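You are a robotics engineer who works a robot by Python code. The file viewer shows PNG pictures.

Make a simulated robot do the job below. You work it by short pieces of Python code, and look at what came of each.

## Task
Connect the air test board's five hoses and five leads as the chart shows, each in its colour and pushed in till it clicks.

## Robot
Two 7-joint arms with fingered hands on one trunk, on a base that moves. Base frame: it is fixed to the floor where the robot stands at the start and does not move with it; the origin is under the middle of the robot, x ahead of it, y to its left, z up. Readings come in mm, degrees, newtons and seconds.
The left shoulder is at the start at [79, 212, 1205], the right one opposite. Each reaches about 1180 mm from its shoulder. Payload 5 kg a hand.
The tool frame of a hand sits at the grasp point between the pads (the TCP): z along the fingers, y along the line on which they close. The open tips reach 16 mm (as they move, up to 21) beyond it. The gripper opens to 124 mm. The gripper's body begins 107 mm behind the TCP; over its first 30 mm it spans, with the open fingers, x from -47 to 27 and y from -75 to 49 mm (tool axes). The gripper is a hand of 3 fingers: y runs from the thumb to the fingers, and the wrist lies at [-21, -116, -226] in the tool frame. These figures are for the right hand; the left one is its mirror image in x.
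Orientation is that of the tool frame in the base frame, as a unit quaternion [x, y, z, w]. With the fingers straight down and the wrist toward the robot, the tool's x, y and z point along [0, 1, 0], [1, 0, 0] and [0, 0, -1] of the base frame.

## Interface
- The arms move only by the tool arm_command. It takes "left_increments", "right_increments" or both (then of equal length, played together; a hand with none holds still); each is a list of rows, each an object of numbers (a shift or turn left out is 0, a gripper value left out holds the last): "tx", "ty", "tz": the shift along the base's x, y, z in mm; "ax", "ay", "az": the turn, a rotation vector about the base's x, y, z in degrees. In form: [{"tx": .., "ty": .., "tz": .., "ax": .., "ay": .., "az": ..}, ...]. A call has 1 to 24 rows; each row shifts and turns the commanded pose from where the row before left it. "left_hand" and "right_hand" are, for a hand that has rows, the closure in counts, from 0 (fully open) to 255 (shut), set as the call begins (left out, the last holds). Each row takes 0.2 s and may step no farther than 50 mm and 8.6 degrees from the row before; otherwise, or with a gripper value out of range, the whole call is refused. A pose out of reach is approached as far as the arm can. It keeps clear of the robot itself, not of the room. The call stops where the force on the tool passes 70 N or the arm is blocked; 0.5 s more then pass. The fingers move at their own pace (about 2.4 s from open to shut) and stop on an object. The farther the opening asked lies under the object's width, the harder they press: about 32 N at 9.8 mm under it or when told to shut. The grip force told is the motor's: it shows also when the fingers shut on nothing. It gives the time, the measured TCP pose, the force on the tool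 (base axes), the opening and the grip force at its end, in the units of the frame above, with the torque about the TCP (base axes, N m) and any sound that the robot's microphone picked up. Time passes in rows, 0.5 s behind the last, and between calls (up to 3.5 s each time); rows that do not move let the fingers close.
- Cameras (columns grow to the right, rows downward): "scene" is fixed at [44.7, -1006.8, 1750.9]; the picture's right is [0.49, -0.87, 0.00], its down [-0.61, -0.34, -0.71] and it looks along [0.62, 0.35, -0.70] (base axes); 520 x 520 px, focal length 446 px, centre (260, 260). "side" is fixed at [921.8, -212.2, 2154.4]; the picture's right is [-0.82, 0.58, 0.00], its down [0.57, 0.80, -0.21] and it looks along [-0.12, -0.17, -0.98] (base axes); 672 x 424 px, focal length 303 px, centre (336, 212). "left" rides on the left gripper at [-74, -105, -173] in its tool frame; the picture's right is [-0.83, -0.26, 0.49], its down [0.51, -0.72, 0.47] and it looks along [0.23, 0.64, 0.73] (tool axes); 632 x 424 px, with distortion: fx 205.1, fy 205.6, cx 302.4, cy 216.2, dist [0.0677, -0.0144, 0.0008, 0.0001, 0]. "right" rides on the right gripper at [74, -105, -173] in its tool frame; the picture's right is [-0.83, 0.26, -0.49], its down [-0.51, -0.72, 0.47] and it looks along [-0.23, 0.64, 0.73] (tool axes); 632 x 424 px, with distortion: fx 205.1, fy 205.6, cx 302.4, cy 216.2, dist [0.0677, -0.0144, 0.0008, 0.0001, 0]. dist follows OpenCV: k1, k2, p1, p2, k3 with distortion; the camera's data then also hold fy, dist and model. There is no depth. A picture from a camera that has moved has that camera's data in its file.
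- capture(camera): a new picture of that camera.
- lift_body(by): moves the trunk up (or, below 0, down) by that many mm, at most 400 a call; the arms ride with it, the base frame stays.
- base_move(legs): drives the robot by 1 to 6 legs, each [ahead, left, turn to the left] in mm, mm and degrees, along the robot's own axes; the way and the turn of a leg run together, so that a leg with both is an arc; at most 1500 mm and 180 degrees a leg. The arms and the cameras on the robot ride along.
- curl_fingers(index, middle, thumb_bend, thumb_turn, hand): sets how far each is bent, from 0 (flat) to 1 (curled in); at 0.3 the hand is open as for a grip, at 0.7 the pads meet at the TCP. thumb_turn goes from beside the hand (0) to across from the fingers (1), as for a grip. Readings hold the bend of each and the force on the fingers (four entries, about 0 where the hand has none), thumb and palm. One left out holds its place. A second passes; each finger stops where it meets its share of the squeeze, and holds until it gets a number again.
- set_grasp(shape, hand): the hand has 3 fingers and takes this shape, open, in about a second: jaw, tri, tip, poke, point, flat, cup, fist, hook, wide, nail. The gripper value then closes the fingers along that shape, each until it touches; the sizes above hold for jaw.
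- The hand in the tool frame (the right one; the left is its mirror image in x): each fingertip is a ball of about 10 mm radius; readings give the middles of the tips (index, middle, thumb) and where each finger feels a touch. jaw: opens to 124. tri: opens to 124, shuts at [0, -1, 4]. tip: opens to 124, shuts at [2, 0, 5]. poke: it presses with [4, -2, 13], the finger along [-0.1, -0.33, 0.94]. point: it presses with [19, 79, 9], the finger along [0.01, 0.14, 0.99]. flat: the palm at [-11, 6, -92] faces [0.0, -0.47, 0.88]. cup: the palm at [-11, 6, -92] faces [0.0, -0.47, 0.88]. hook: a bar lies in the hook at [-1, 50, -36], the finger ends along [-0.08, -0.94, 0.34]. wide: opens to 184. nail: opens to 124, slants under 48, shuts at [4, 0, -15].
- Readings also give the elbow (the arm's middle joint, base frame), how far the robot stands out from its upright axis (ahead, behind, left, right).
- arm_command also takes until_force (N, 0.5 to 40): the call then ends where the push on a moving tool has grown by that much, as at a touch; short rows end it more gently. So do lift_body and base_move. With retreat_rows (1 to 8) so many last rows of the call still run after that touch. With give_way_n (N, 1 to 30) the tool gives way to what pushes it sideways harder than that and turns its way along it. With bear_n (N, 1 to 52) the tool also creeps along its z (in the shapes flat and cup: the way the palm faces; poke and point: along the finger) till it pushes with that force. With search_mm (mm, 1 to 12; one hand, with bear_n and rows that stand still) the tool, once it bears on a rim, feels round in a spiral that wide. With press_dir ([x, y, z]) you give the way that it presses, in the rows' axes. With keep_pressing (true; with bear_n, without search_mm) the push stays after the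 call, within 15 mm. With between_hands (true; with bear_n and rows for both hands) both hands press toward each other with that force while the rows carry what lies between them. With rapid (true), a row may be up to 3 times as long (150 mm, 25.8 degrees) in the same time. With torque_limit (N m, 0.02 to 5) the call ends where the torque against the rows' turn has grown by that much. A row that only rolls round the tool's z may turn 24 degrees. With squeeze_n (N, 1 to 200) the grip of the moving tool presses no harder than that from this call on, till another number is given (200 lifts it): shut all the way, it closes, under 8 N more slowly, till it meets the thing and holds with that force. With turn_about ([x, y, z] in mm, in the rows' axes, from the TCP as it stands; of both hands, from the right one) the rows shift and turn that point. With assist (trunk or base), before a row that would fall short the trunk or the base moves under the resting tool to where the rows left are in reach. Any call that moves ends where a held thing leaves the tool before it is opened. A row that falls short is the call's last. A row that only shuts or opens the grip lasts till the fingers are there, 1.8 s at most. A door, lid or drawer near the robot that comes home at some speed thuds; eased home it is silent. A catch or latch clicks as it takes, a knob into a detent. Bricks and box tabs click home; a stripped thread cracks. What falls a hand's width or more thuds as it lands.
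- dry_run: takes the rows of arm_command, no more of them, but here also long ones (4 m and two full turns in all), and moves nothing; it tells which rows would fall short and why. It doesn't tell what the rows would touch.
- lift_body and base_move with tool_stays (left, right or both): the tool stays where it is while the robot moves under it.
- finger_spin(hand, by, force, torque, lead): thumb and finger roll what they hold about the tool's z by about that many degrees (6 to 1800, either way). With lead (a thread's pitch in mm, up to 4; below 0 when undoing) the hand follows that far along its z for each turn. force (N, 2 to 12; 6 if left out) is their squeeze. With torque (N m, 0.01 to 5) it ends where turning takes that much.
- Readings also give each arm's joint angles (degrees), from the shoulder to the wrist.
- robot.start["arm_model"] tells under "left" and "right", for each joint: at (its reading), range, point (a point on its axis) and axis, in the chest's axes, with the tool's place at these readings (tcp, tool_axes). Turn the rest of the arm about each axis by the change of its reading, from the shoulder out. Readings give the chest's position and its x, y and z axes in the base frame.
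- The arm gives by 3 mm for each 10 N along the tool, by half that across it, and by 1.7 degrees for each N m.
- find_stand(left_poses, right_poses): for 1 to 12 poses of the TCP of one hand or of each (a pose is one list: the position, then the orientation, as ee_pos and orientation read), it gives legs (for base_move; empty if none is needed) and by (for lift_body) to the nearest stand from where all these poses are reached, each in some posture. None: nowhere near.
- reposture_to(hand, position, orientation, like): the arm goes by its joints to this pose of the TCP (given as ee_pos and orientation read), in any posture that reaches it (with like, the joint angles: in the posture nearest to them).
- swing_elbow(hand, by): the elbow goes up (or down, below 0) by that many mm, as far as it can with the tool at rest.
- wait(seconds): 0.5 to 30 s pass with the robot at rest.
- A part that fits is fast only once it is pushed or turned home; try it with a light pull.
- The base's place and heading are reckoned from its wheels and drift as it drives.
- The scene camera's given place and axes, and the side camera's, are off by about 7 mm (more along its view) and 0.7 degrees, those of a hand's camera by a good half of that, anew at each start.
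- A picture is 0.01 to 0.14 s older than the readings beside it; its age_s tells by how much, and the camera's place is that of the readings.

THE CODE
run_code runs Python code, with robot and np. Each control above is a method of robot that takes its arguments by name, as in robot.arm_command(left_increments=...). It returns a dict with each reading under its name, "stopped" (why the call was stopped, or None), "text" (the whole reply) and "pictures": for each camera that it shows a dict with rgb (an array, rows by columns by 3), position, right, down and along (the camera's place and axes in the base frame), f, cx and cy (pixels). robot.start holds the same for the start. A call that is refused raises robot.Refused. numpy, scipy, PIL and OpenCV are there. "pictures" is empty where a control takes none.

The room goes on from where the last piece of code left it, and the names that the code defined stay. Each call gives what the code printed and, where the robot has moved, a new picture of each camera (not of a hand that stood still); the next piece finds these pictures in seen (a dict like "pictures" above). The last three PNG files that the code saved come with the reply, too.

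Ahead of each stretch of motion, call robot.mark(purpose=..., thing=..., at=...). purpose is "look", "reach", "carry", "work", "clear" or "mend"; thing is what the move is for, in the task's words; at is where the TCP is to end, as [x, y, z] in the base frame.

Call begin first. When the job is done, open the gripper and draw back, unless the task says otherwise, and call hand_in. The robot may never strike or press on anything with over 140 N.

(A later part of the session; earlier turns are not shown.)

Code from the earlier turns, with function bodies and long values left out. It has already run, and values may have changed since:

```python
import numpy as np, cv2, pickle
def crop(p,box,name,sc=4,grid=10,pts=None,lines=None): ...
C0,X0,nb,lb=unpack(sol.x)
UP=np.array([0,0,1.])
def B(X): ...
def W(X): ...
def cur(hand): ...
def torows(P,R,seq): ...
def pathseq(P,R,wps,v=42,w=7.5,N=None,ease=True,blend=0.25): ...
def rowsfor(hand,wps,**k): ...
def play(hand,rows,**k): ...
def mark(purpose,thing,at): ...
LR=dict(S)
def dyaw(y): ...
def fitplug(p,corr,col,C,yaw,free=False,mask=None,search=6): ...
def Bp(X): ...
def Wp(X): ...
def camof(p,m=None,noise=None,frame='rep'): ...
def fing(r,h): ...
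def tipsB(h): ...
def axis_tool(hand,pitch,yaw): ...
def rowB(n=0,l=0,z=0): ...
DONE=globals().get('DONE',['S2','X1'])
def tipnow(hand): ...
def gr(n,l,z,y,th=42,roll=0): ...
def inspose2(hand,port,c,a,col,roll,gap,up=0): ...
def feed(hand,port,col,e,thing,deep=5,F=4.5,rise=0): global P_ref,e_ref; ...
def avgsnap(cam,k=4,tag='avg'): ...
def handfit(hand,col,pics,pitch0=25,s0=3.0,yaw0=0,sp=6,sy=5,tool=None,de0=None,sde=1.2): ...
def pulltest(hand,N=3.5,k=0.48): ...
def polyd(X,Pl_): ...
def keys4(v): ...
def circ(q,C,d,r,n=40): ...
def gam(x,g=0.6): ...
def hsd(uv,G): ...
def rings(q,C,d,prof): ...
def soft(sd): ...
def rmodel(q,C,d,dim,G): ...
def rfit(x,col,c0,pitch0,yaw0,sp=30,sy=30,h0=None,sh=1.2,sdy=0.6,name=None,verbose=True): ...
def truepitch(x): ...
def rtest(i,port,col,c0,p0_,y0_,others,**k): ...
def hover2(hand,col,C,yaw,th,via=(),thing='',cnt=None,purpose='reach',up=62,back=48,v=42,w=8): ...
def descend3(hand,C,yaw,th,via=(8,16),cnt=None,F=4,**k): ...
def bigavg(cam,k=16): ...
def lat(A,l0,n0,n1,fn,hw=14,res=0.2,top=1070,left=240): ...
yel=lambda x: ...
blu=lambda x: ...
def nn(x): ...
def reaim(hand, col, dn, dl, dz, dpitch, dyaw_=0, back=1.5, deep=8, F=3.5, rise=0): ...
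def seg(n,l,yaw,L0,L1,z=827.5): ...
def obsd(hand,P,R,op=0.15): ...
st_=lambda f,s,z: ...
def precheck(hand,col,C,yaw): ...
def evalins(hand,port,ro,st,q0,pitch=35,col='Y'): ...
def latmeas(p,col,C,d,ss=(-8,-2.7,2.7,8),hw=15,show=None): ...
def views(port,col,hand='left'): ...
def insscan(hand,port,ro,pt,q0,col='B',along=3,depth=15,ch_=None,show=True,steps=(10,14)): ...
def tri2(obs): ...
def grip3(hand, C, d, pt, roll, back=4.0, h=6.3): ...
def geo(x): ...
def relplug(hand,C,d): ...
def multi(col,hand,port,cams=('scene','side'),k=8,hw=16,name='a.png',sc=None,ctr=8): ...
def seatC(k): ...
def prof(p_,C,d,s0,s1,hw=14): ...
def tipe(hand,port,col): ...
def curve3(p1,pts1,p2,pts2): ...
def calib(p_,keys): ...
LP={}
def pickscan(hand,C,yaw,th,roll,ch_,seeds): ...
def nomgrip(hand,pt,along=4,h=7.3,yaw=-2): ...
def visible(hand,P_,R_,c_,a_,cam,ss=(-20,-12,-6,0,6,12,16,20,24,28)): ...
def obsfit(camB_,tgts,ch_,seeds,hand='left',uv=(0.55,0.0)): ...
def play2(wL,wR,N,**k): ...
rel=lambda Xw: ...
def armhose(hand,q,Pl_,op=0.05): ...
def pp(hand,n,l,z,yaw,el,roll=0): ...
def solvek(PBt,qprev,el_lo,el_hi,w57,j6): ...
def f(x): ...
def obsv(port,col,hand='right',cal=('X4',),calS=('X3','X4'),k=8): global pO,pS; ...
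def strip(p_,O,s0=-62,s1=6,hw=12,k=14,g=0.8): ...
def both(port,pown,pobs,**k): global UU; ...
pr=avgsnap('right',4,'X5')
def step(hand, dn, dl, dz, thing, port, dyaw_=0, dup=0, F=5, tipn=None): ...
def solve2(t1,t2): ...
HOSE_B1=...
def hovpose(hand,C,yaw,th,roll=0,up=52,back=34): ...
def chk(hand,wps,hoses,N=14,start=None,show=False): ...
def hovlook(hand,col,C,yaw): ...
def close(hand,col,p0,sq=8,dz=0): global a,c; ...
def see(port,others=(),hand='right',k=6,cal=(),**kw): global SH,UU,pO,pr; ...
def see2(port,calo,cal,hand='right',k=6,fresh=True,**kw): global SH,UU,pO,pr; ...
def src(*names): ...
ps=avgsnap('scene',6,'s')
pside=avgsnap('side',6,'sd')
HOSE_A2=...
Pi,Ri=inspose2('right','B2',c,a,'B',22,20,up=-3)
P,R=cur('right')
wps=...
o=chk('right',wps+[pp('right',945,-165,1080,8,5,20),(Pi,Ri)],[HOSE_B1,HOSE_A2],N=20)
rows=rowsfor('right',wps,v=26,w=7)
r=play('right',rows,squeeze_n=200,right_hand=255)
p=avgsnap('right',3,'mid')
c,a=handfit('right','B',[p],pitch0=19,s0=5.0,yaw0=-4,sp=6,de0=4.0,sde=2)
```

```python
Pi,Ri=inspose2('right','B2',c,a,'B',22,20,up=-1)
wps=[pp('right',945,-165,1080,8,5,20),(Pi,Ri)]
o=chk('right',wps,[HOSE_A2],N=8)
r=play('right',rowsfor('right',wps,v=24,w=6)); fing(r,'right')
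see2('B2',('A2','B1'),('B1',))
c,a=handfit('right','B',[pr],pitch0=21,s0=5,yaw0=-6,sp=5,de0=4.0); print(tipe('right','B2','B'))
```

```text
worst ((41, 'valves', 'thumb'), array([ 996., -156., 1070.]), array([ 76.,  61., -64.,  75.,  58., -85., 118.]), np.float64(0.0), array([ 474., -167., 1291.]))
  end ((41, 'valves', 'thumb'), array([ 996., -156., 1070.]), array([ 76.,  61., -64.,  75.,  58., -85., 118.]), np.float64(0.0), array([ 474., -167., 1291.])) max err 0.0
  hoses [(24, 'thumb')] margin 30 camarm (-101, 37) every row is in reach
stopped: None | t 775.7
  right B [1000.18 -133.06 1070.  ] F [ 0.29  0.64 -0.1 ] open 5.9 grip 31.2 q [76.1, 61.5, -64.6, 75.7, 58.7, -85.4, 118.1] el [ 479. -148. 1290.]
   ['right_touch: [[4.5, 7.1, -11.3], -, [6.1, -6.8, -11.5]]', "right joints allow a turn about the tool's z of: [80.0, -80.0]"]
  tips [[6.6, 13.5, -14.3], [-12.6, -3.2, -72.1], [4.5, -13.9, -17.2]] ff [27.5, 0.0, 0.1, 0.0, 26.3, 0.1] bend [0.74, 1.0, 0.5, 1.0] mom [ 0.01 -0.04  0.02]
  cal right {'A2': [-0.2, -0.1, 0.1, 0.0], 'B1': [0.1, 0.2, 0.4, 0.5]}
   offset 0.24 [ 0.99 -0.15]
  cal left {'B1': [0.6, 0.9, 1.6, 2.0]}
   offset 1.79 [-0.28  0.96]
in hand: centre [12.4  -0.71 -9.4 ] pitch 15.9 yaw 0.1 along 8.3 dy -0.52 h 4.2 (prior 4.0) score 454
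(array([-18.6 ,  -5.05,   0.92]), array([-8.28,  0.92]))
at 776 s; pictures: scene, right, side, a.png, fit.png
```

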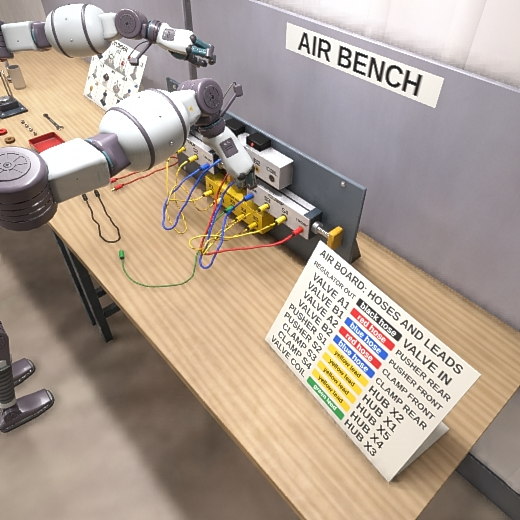

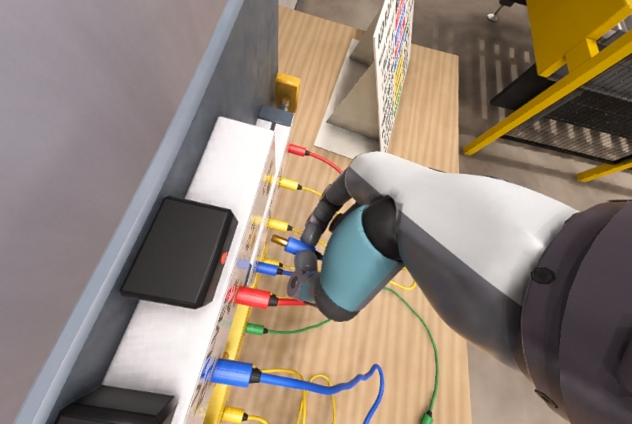

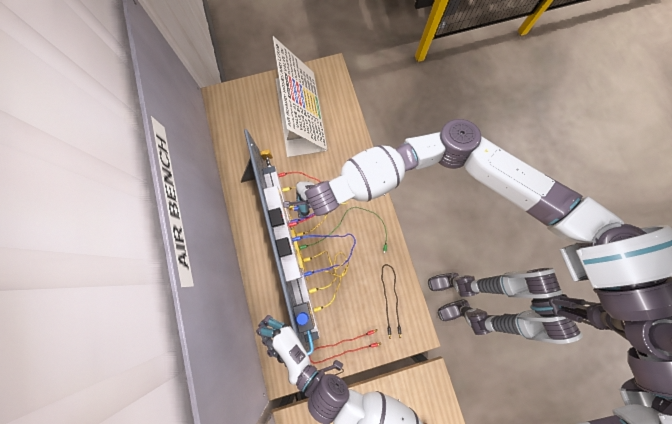

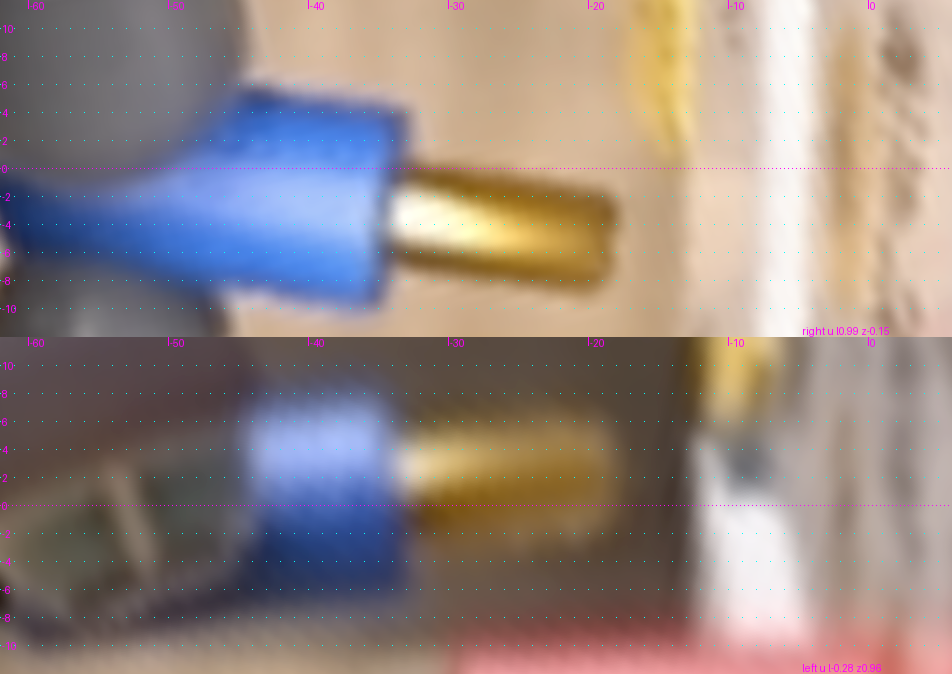

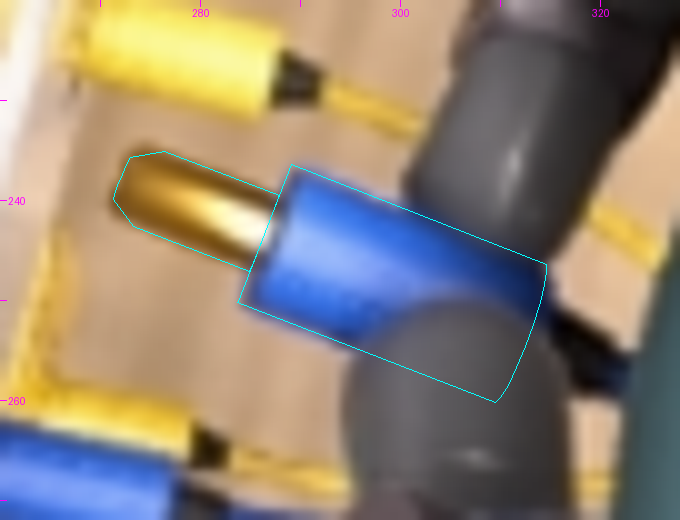

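```python
step('right',12.5,5.3,-0.5,'blue hose plug into VALVE B2','B2',8.5,-2.5); fing(LR,'right')
see2('B2',('A2','B1'),('B1',))
```

```text
stopped: None | t 777.5
  right B [1010.65 -133.06 1071.  ] F [-0.34 -0.23 -0.5 ] open 5.9 grip 31.9 q [77.4, 59.5, -64.6, 71.1, 60.0, -84.6, 106.7] el [ 492. -138. 1291.]
   ['right_touch: [[4.0, 6.9, -10.8], -, [5.6, -7.1, -10.9]]', "right joints allow a turn about the tool's z of: [60.0, -160.0]"]
  moved [10.48 -0.    1.  ] missed by [-0.55  0.26 -0.14]
  tips [[6.6, 13.5, -14.3], [-12.6, -3.2, -72.1], [4.5, -13.9, -17.2]] ff [28.2, 0.0, 0.1, 0.0, 26.7, 0.0] bend [0.74, 1.0, 0.5, 1.0] mom [ 0.01 -0.03  0.02]
  cal right {'A2': [-0.1, 0.1, 0.2, 0.2], 'B1': [0.3, 0.4, 0.5, 0.7]}
   offset 0.40 [ 0.99 -0.17]
  cal left {'B1': [0.1, 0.4, 1.0, 1.5]}
   offset 1.23 [-0.28  0.96]
at 778 s; pictures: scene, right, side, a.png
```

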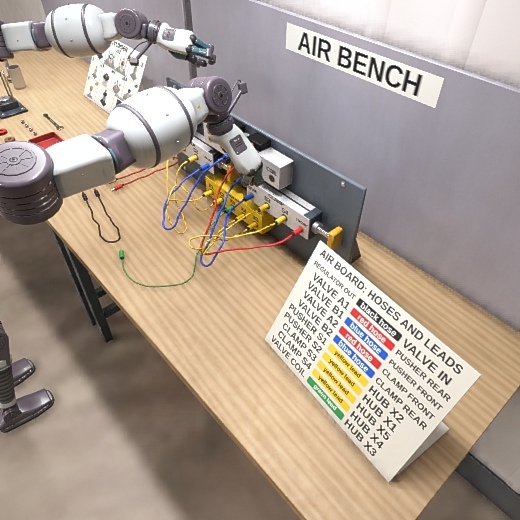

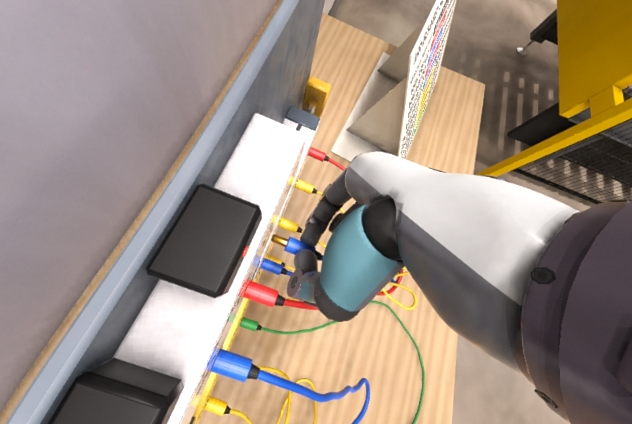

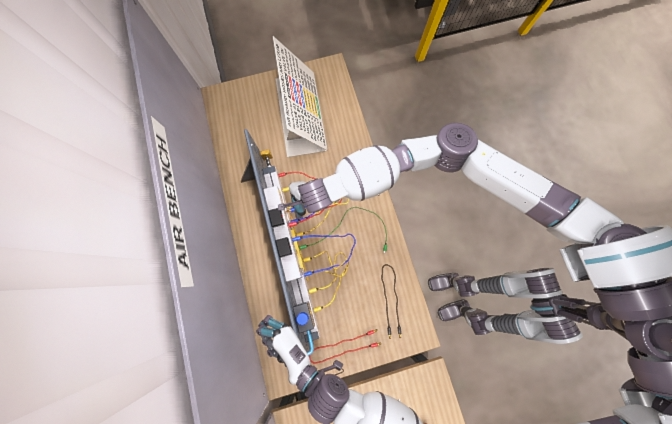

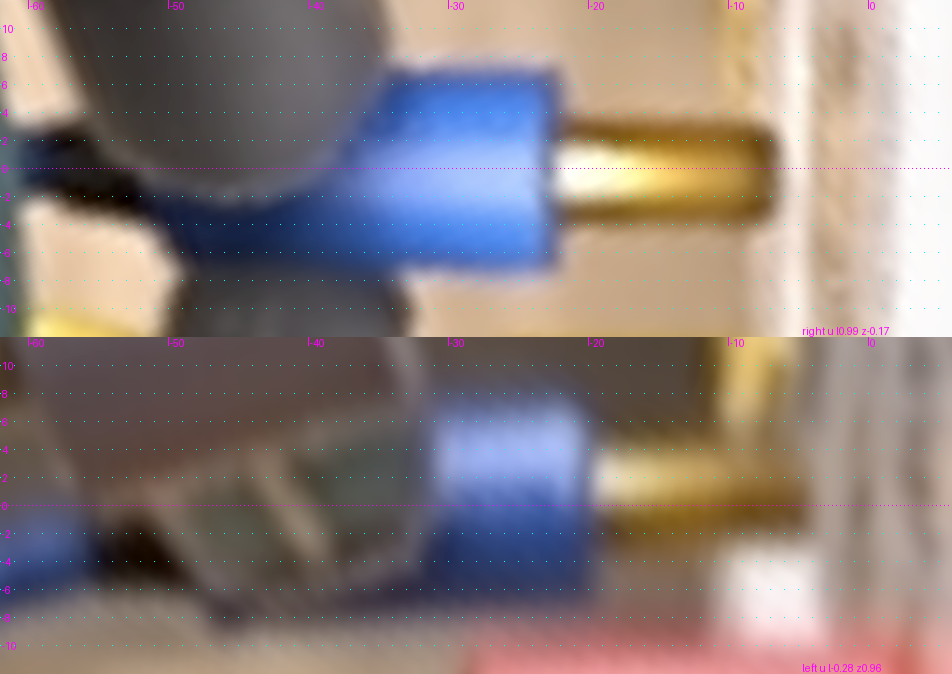

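```python
r=feed('right','B2','B',np.array([-5.6,0.0,1.7]),'blue hose plug into VALVE B2',deep=6.5,F=3.6)
see2('B2',('A2','B1'),('B1',))
```

```text
stopped: stopped in row 9 (right hand): the force on the tool changed by as much as was asked; the commanded pose now lies on the row's line, as far along as the tool got | t 780.2
  right B [1021.11 -133.6  1069.5 ] F [ 0.6  -0.74 -0.8 ] open 5.3 grip 32.5 q [77.7, 58.3, -64.5, 69.0, 59.6, -84.2, 105.9] el [ 504. -131. 1292.]
   ['right_touch: [[3.8, 7.0, -11.4], -, [5.9, -6.8, -11.4]]', "right joints allow a turn about the tool's z of: [60.0, -150.0]", "stopped in row 9 (right hand): the force on the tool changed by as much as was asked; the commanded pose now lies on the row's line, as far along as the tool got"]
  tip at [ 4.86 -0.54  0.2 ]
  cal right {'A2': [1.0, 0.9, 0.9, 1.0], 'B1': [1.1, 1.1, 1.3, 1.4]}
   offset 1.15 [ 0.99 -0.17]
  cal left {'B1': [0.7, 1.0, 1.6, 2.0]}
   offset 1.78 [-0.28  0.96]
at 780 s; pictures: scene, right, side, a.png
```

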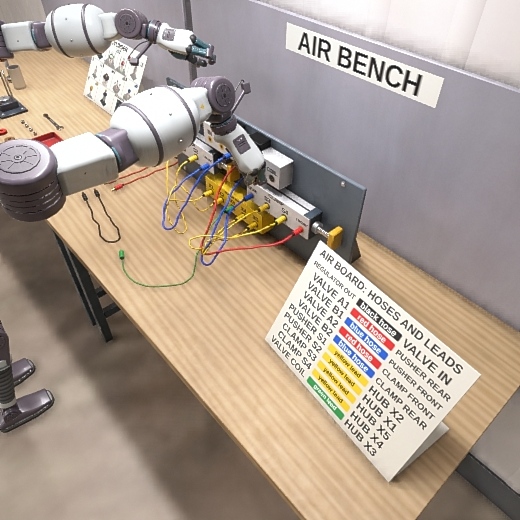

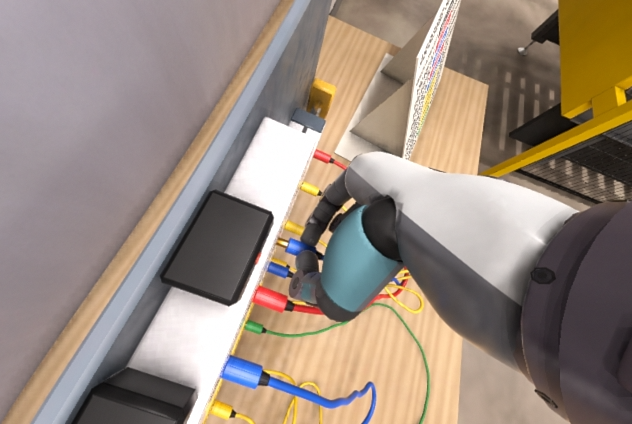

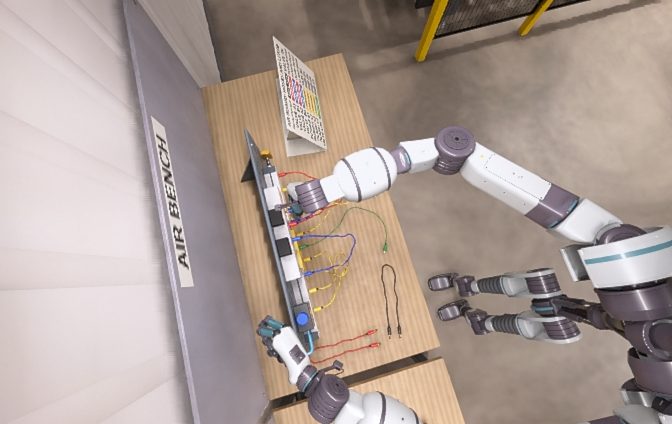

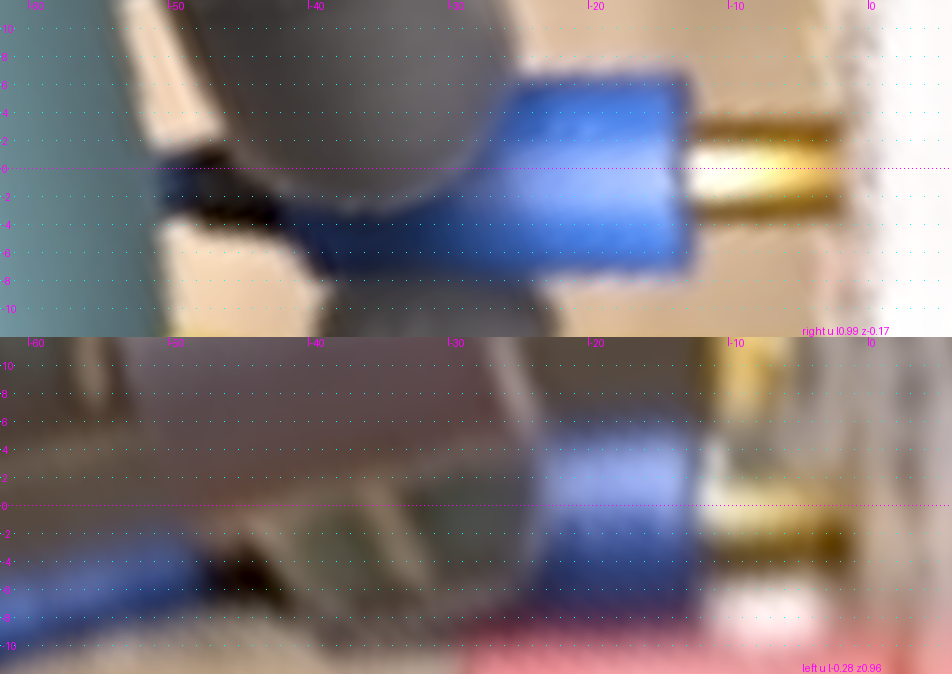

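```python
rows=[rowB(1.2,3.0/6,1.6/6)]*6+[rowB(1.2)]*11
r=play('right',rows,until_force=21); print(tipnow('right'), 'snap' in r['text']); fing(r,'right')
see2('B2',(),('B1',))
```

```text
stopped: None | t 784.0
  right B [1033.63 -133.91 1070.1 ] F [-16.99  -1.7   -0.2 ] open 5.1 grip 32.0 q [78.6, 55.9, -64.3, 65.6, 58.8, -84.5, 105.0] el [ 518. -120. 1290.]
   ['right_touch: [[3.5, 6.8, -10.0], -, [1.9, -5.9, -12.1]]', "right joints allow a turn about the tool's z of: [50.0, -140.0]", 'heard: snap']
[17.38 -0.85  0.8 ] True
  tips [[6.6, 13.4, -14.8], [-12.6, -3.2, -72.1], [1.5, -13.5, -17.9]] ff [31.0, 0.0, 0.1, 0.0, 29.2, 0.0] bend [0.74, 1.0, 0.5, 1.0] mom [ 0.03 -0.15 -0.18]
   offset 0.00 [ 0.99 -0.17]
  cal left {'B1': [-0.5, -0.2, 0.5, 0.8]}
   offset 0.63 [-0.29  0.96]
at 784 s; pictures: scene, right, side, a.png
```

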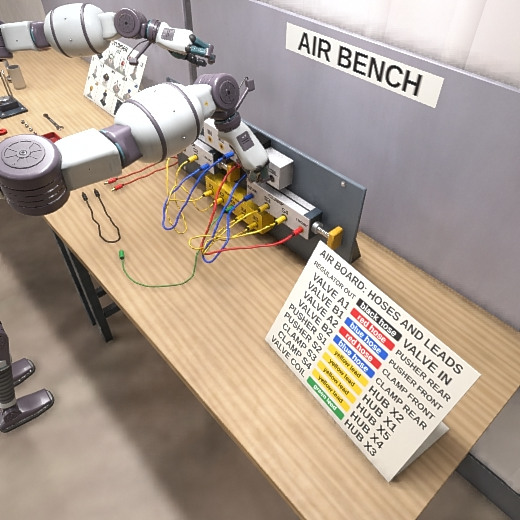

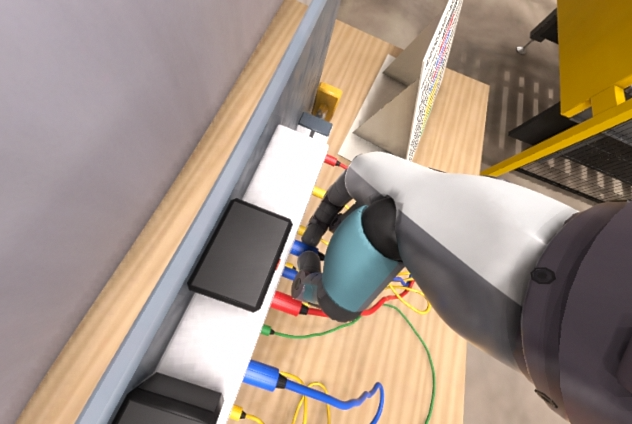

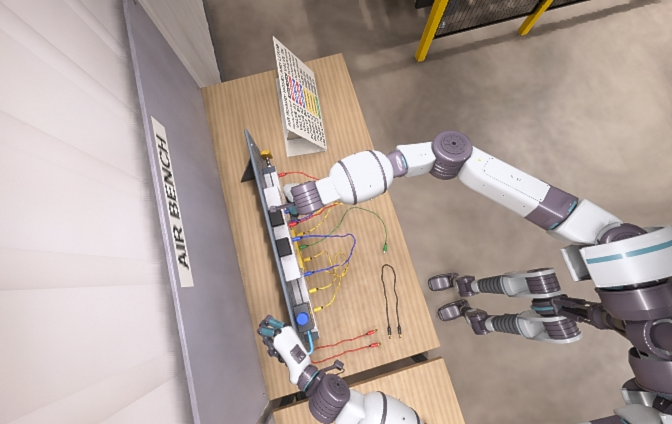

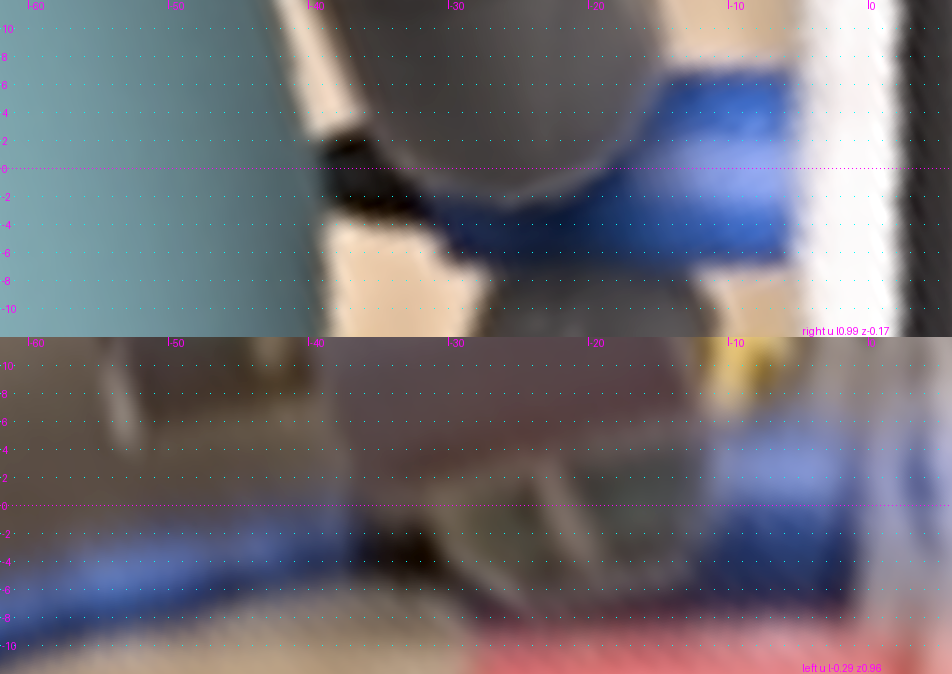

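```python
ok=pulltest('right',k=0.5)
if ok: DONE.append('B2')
ps=avgsnap('scene',6,'s'); pside=avgsnap('side',6,'sd')
C_,y_,s=fitplug(camof(ps),None,'G',Wp([695,51,827.5]),68,search=8); print(Bp(C_),y_,s)
LP['G']=(C_,y_)
crop(ps,(110,145,310,300),'a.png',5); crop(pside,(270,160,400,260),'b.png',7)
```

```text
stopped: None | t 786.2
  right B [1032.42 -132.97 1070.7 ] F [ 6.68 -4.96  0.8 ] open 5.2 grip 32.3 q [78.3, 56.6, -63.9, 66.7, 59.2, -84.8, 104.9] el [ 517. -120. 1291.]
   ['right_touch: [[3.7, 7.6, -11.0], -, [4.5, -5.5, -12.2]]', "right joints allow a turn about the tool's z of: [60.0, -150.0]"]
  PULL held 6.6804598510075195
[697.28  52.32 827.5 ] 64.25443402346997 0.9439678166995854
at 786 s; pictures: scene, side, a.png, b.png
```

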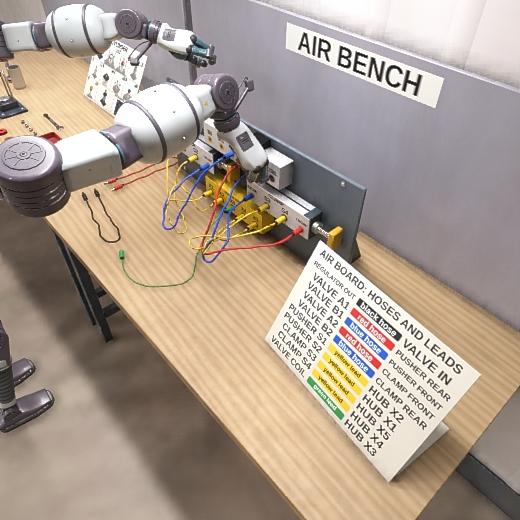

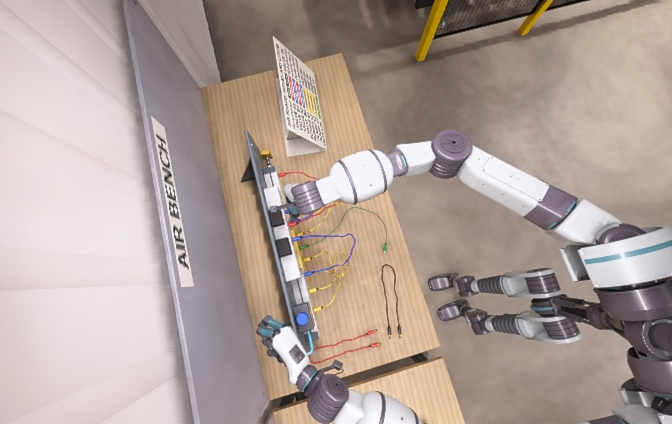

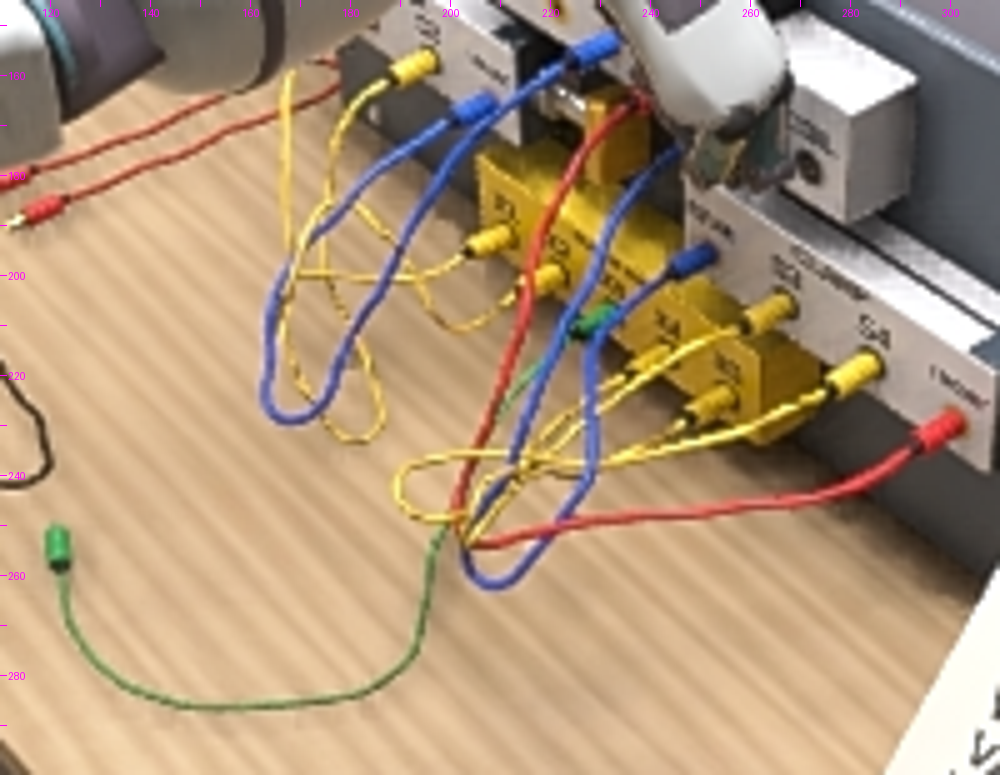

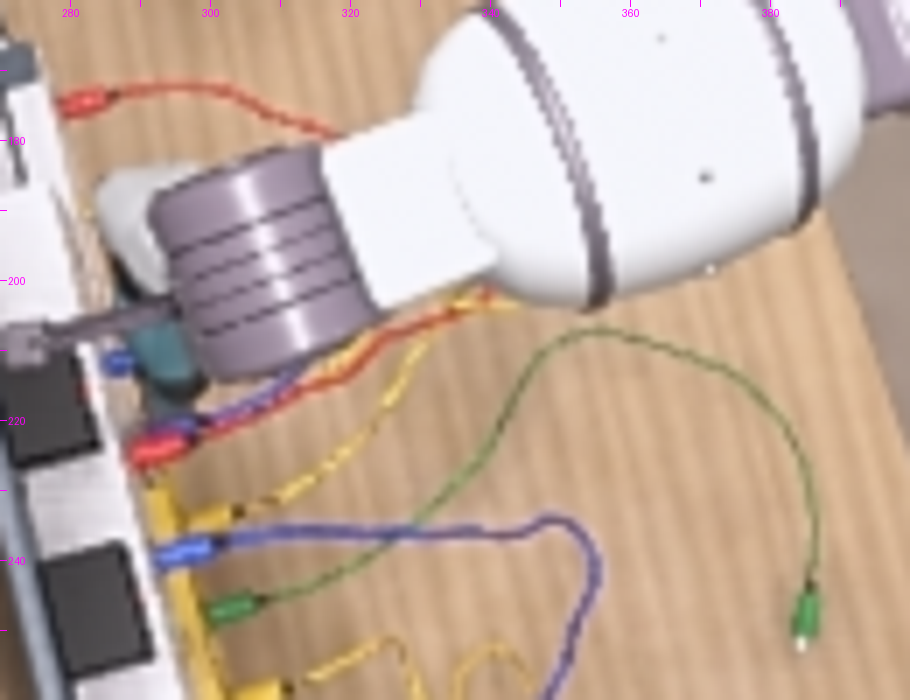

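```python
prr=avgsnap('right',3,'r'); crop(prr,(370,250,450,340),'a.png',8)
print(curve3(ps,[(189,243),(194,248.5),(195,237)],prr,[(390,285),(402,300),(415,312),(426,309),(424,295),(408,280)]) and '')
P,R=cur('right')
P1=P-R[:,2]*18-nb*14-lb*0; P2=P1-R[:,2]*10-nb*55-lb*4
out_=[(P1,R),(P2,R)]
Hv,Gp=hovpose('right',*LP['G'],22,roll=0,up=52,back=30)
via=[gr(840,-140,1100,20,20,14),gr(735,-60,1020,45,22,6),gr(692,5,925,60,22,0)]
HOSE_B2=np.array([[1050,-160,1081],[1018,-160,1081],[985,-162,1074],[956,-166,1055],[920,-175,1020],[880,-190,975],[835,-205,930]],float)
LOOP=np.array([[850,-210,960],[790,-180,970],[770,-200,965],[800,-220,945]],float)
o=chk('right',out_+via+[Hv,Gp],[HOSE_B1,HOSE_A2,HOSE_B2,LOOP],N=22,show=True)
for pt in (16,22):
    for ro in (10,18): insscan('right','COIL',ro,pt,LR['right_joint angles'],col='G',along=5.5,depth=9.5)
```

```text
(189, 243) [[808.0, -162.0, 954.0], [805.0, -167.0, 960.0]]
(194, 248.5) [[819.0, -166.0, 930.0], [806.0, -186.0, 953.0]]
(195, 237) [[830.0, -159.0, 961.0], [821.0, -174.0, 977.0]]

  worst ((33, 'valves', 'index'), array([1005., -162., 1084.]), array([ 78.,  60., -63.,  71.,  60., -86., 106.]), np.float64(0.0), array([ 489., -162., 1296.]))
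  end ((60, 'table', 'palm'), array([698.,  49., 817.]), array([ 48.,  82., -88., 119.,  -1., -37., 124.]), np.float64(0.0), array([ 299., -233., 1296.])) max err 0.0
  hoses [(76, 'index'), (44, 'thumb'), (23, 'index'), (101, 'index')] margin 17 camarm (-86, 64) every row is in reach
    (33, 'valves', 'index') [1005. -162. 1084.] [ 78.  60. -63.  71.  60. -86. 106.] [ 489. -162. 1296.] [(83, 'thumb'), (44, 'thumb'), (23, 'index'), (193, 'middle')]
    (58, 'valves', 'index') [ 979. -166. 1091.] [ 77.  63. -63.  76.  61. -87. 107.] [ 464. -177. 1301.] [(86, 'thumb'), (45, 'thumb'), (26, 'index'), (181, 'middle')]
    (84, 'valves', 'index') [ 953. -167. 1095.] [ 75.  67. -63.  81.  62. -86. 108.] [ 437. -193. 1306.] [(94, 'thumb'), (51, 'thumb'), (34, 'index'), (161, 'index')]
    (109, 'valves', 'index') [ 926. -163. 1097.] [ 74.  71. -63.  88.  63. -84. 108.] [ 406. -207. 1313.] [(101, 'thumb'), (63, 'thumb'), (50, 'index'), (160, 'index')]
    (132, 'valves', 'index') [ 901. -156. 1098.] [ 72.  75. -63.  94.  62. -81. 107.] [ 375. -219. 1322.] [(111, 'thumb'), (72, 'index'), (62, 'index'), (151, 'index')]
    (154, 'valves', 'index') [ 876. -150. 1099.] [ 70.  79. -63.  99.  62. -77. 106.] [ 345. -229. 1333.] [(122, 'thumb'), (82, 'index'), (76, 'index'), (145, 'index')]
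    (175, 'valves', 'index') [ 851. -142. 1098.] [ 69.  83. -64. 104.  61. -73. 105.] [ 316. -236. 1345.] [(136, 'thumb'), (96, 'index'), (91, 'index'), (144, 'index')]
    (193, 'valves', 'index') [ 829. -131. 1090.] [ 67.  87. -65. 109.  60. -69. 104.] [ 292. -240. 1356.] [(147, 'thumb'), (106, 'index'), (105, 'index'), (131, 'index')]
    (208, 'valves', 'index') [ 810. -117. 1077.] [ 65.  89. -66. 113.  58. -65. 104.] [ 273. -242. 1365.] [(141, 'index'), (105, 'index'), (110, 'index'), (119, 'index')]
    (223, 'valves', 'index') [ 792. -103. 1063.] [ 63.  91. -68. 116.  56. -60. 103.] [ 258. -243. 1373.] [(133, 'index'), (107, 'index'), (115, 'index'), (101, 'index')]
    (238, 'valves', 'index') [ 773.  -89. 1049.] [ 62.  93. -69. 119.  53. -56. 103.] [ 245. -244. 1381.] [(135, 'index'), (118, 'index'), (126, 'index'), (107, 'index')]
    (253, 'valves', 'index') [ 755.  -75. 1035.] [ 60.  95. -71. 122.  49. -52. 103.] [ 233. -244. 1388.] [(134, 'index'), (128, 'index'), (137, 'index'), (102, 'index')]
    (259, 'table', 'palm') [ 739.  -61. 1019.] [ 59.  96. -73. 124.  45. -48. 104.] [ 226. -244. 1393.] [(129, 'index'), (135, 'index'), (146, 'index'), (105, 'index')]
    (241, 'table', 'palm') [ 726.  -47. 1000.] [ 57.  96. -75. 125.  39. -45. 105.] [ 224. -244. 1393.] [(119, 'index'), (138, 'index'), (150, 'index'), (101, 'index')]
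    (221, 'table', 'palm') [717. -32. 980.] [ 56.  96. -78. 126.  33. -42. 108.] [ 227. -244. 1389.] [(112, 'index'), (146, 'index'), (158, 'index'), (104, 'index')]
    (201, 'table', 'palm') [707. -18. 959.] [ 55.  95. -80. 127.  26. -40. 110.] [ 231. -244. 1384.] [(104, 'index'), (160, 'index'), (173, 'index'), (122, 'index')]
    (181, 'table', 'palm') [698.  -4. 938.] [ 53.  94. -82. 127.  19. -38. 113.] [ 237. -244. 1376.] [(98, 'index'), (172, 'index'), (183, 'index'), (134, 'palm')]
    (158, 'table', 'palm') [692.   7. 915.] [ 52.  92. -84. 126.  13. -37. 115.] [ 245. -244. 1366.] [(88, 'index'), (181, 'index'), (191, 'index'), (137, 'palm')]
    (133, 'table', 'palm') [688.  16. 889.] [ 51.  90. -86. 125.   8. -35. 118.] [ 256. -243. 1353.] [(81, 'index'), (194, 'palm'), (201, 'palm'), (148, 'palm')]
    (108, 'table', 'palm') [688.  26. 864.] [ 50.  88. -87. 123.   5. -35. 120.] [ 269. -241. 1336.] [(76, 'index'), (191, 'palm'), (197, 'palm'), (148, 'palm')]
    (84, 'table', 'palm') [692.  37. 840.] [ 49.  85. -88. 121.   2. -36. 122.] [ 284. -238. 1317.] [(77, 'index'), (197, 'palm'), (201, 'palm'), (158, 'palm')]
    (60, 'table', 'palm') [698.  49. 817.] [ 48.  82. -88. 119.  -1. -37. 124.] [ 299. -233. 1296.] [(76, 'index'), (201, 'palm'), (206, 'palm'), (168, 'palm')]
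COIL roll 10 [(7.4, 'valves', 'thumb'), (12.9, 'B2', 'thumb'), (21.0, 'sol', 'thumb')]
     [(1172, 28), (1135, 25), (1124, 20), (1137, 18), (1171, 20), (1219, 23), (1270, 28), (1320, 34), (1368, 40), (1417, 25), (1466, 4), (1510, -15)]
     best [  98.   58. -100.   64.   64.  -75.  113.] [ 518. -150. 1369.]
COIL roll 18 [(7.4, 'valves', 'thumb'), (18.9, 'B2', 'thumb'), (19.3, 'sol', 'thumb')]
     [(1195, 29), (1157, 22), (1142, 18), (1151, 17), (1180, 19), (1223, 23), (1271, 29), (1319, 35), (1365, 41), (1411, 28), (1457, 7), (1498, -12)]
     best [ 97.  58. -97.  60.  72. -74. 108.] [ 516. -151. 1365.]
COIL roll 10 [(8.5, 'valves', 'thumb'), (12.4, 'B2', 'thumb'), (23.0, 'sol', 'thumb')]
     [(1153, 27), (1114, 28), (1103, 23), (1119, 22), (1158, 23), (1211, 27), (1265, 32), (1316, 38), (1364, 44), (1414, 26), (1465, 5), (1514, -15)]
     best [  97.   60. -100.   69.   60.  -71.  119.] [ 499. -162. 1365.]
COIL roll 18 [(8.5, 'valves', 'thumb'), (18.4, 'B2', 'thumb'), (21.3, 'sol', 'thumb')]
     [(1174, 29), (1134, 24), (1119, 20), (1131, 20), (1165, 22), (1213, 27), (1265, 33), (1314, 39), (1361, 45), (1408, 29), (1457, 7), (1503, -12)]
     best [ 96.  61. -97.  65.  69. -70. 114.] [ 497. -164. 1362.]
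at 786 s; pictures: scene, side, a.png
```

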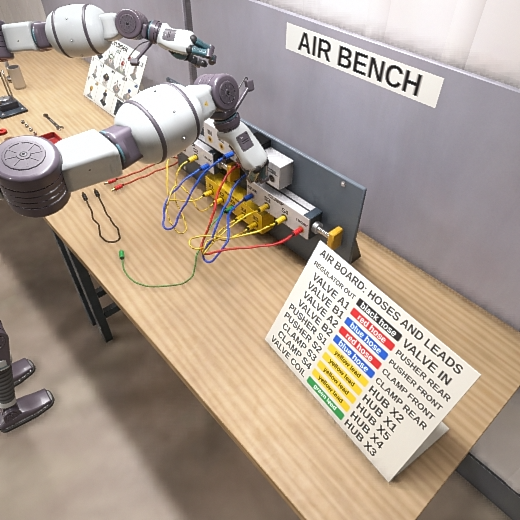

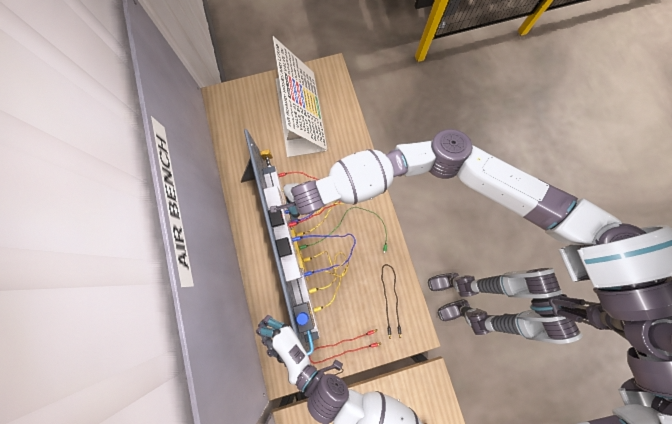

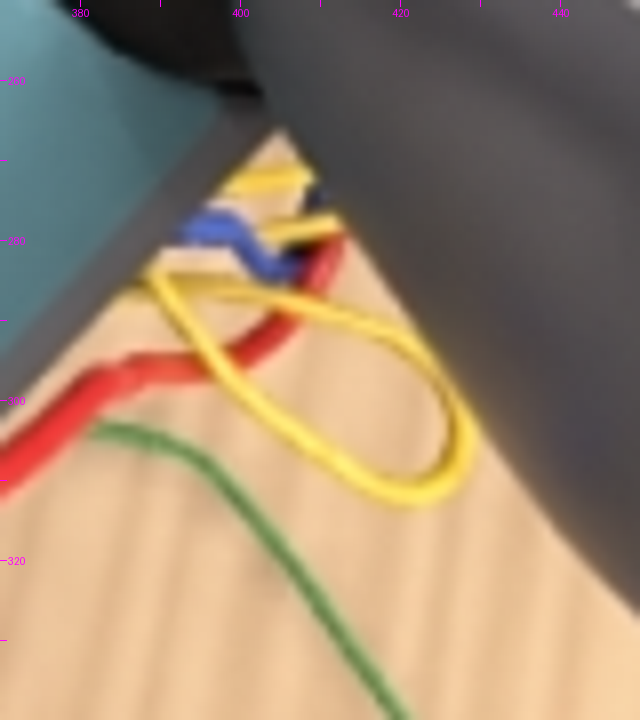

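```python
mark('clear','blue hose in VALVE B2',P2)
r=play('right',[rowB(2.2,-1.4),rowB(0)]+torows(P,R,pathseq(P,R,out_,v=16)),right_hand=218,until_force=12)
if not r['stopped']:
    mark('reach','green lead plug (for VALVE COIL)',Gp[0])
    rows=rowsfor('right',via+[Hv],v=40,w=8); print(len(rows))
    r=play('right',rows,right_hand=206)
    C_,y_=hovlook('right','G',*LP['G'])
```

```text
stopped: None | t 790.4
  right B [ 957.46 -148.74 1095.5 ] F [ 0.33 -0.3   0.2 ] open 18.7 grip 0.1 q [75.7, 66.8, -62.9, 80.6, 62.6, -86.7, 108.6] el [ 443. -170. 1306.]
   ["right joints allow a turn about the tool's z of: [90.0, -180.0]"]
13
stopped: None | t 793.4
  right B [691.53  48.31 868.8 ] F [-0.8   0.13  0.2 ] open 23.2 grip 0.0 q [45.5, 88.5, -82.1, 123.3, 5.5, -34.6, 118.8] el [ 270. -218. 1339.]
   ["right joints allow a turn about the tool's z of: [110.0, -30.0]"]
plug [694.27  52.97 827.5 ] 63.3 310
at 793 s; pictures: scene, right, side, a.png
```

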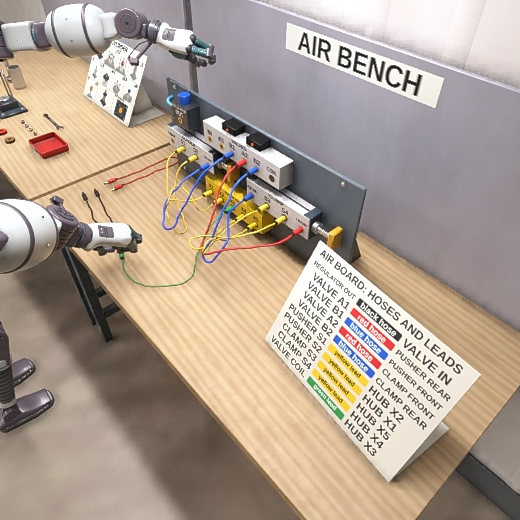

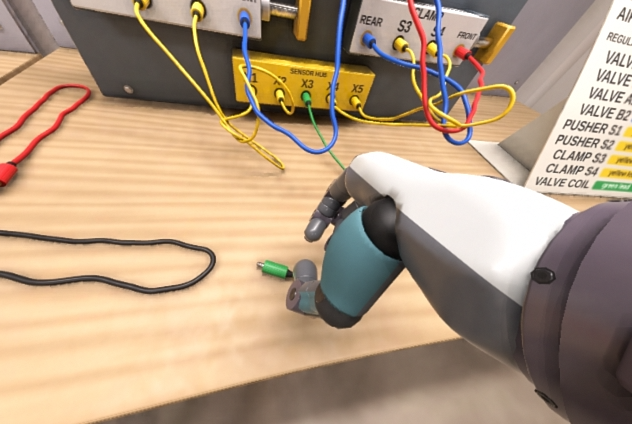

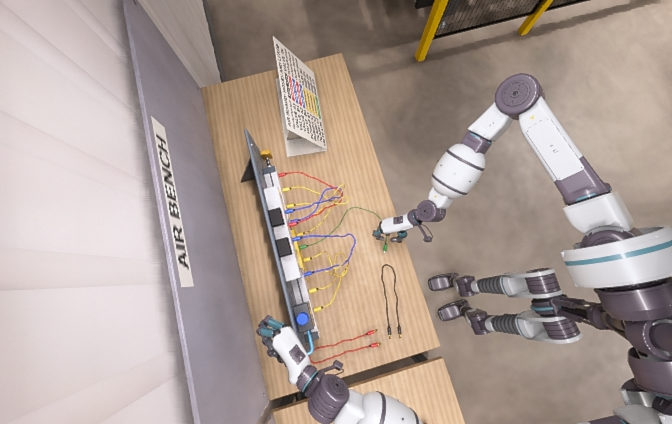

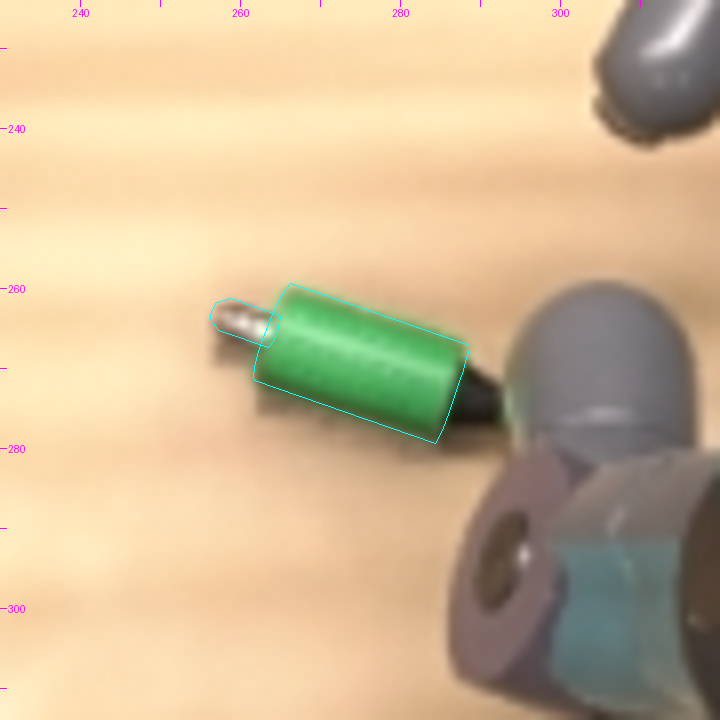

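```python
COL='G'
C,y_=descend3('right',C_,y_,21,via=(6,16),back=4.5,up=5.8,roll=0)
t=np.array(tipsB('right')); m=(t[0]+t[2])/2-Bp(C); dB=B(dyaw(y_)); okp=2.5<-m@dB<8 and abs(m@np.cross([0,0,1.],dB))<3 and m[2]<7.8
print(okp)
if okp:
    r=play('right',[dict(tz=0),dict(tz=0)],right_hand=255,squeeze_n=8); fing(r,'right')
    p=avgsnap('right',2,'shut'); c,a=handfit('right','G',[p],pitch0=21,s0=3.2,yaw0=-2,sp=1.5,sy=3,de0=5.5)
```

```text
stopped: None | t 796.2
  right B [699.45  71.81 819.9 ] F [ 0.21  0.29 -0.2 ] open 23.2 grip 0.0 q [48.6, 82.0, -88.7, 119.9, -0.7, -38.7, 123.6] el [ 302. -208. 1297.]
   ["right joints allow a turn about the tool's z of: [100.0, -30.0]"]
  off [-0.82 -0.2   1.96] tips [[713.5, 38.8, 835.0], [676.0, 21.0, 868.2], [671.8, 55.4, 835.6]] ff [0.1, 0.0, 0.0, 0.0, 0.1, 0.1]
  plug [695.2  51.7 827.5] 62.5 balls: behind 5.2 left 0.1 up 7.8
True
stopped: None | t 797.7
  right B [699.52  71.63 819.9 ] F [0.02 0.22 0.4 ] open 7.5 grip 4.2 q [48.6, 82.0, -88.7, 120.0, -0.7, -38.7, 123.6] el [ 302. -208. 1297.]
   ['left_mean force: [-0.02, 0.08, 0.09]', 'right_mean force: [-0.08, 0.1, 0.28]', 'right_touch: [[0.8, 5.7, -8.2], -, [2.2, -9.5, -9.3]]', "right joints allow a turn about the tool's z of: [100.0, -30.0]"]
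  tips [[5.7, 12.0, -13.9], [-11.9, -3.8, -62.5], [3.4, -17.6, -16.9]] ff [6.0, 0.0, 0.1, 0.0, 6.0, 0.0] bend [0.74, 0.96, 0.5, 1.0] mom [-0.03 -0.    0.02]
in hand: centre [ 6.76 -3.41 -8.09] pitch 20.0 yaw -4.5 along 4.6 dy -0.25 h 6.1 (prior 5.5) score 220
at 798 s; pictures: scene, right, side, a.png, fit.png
```

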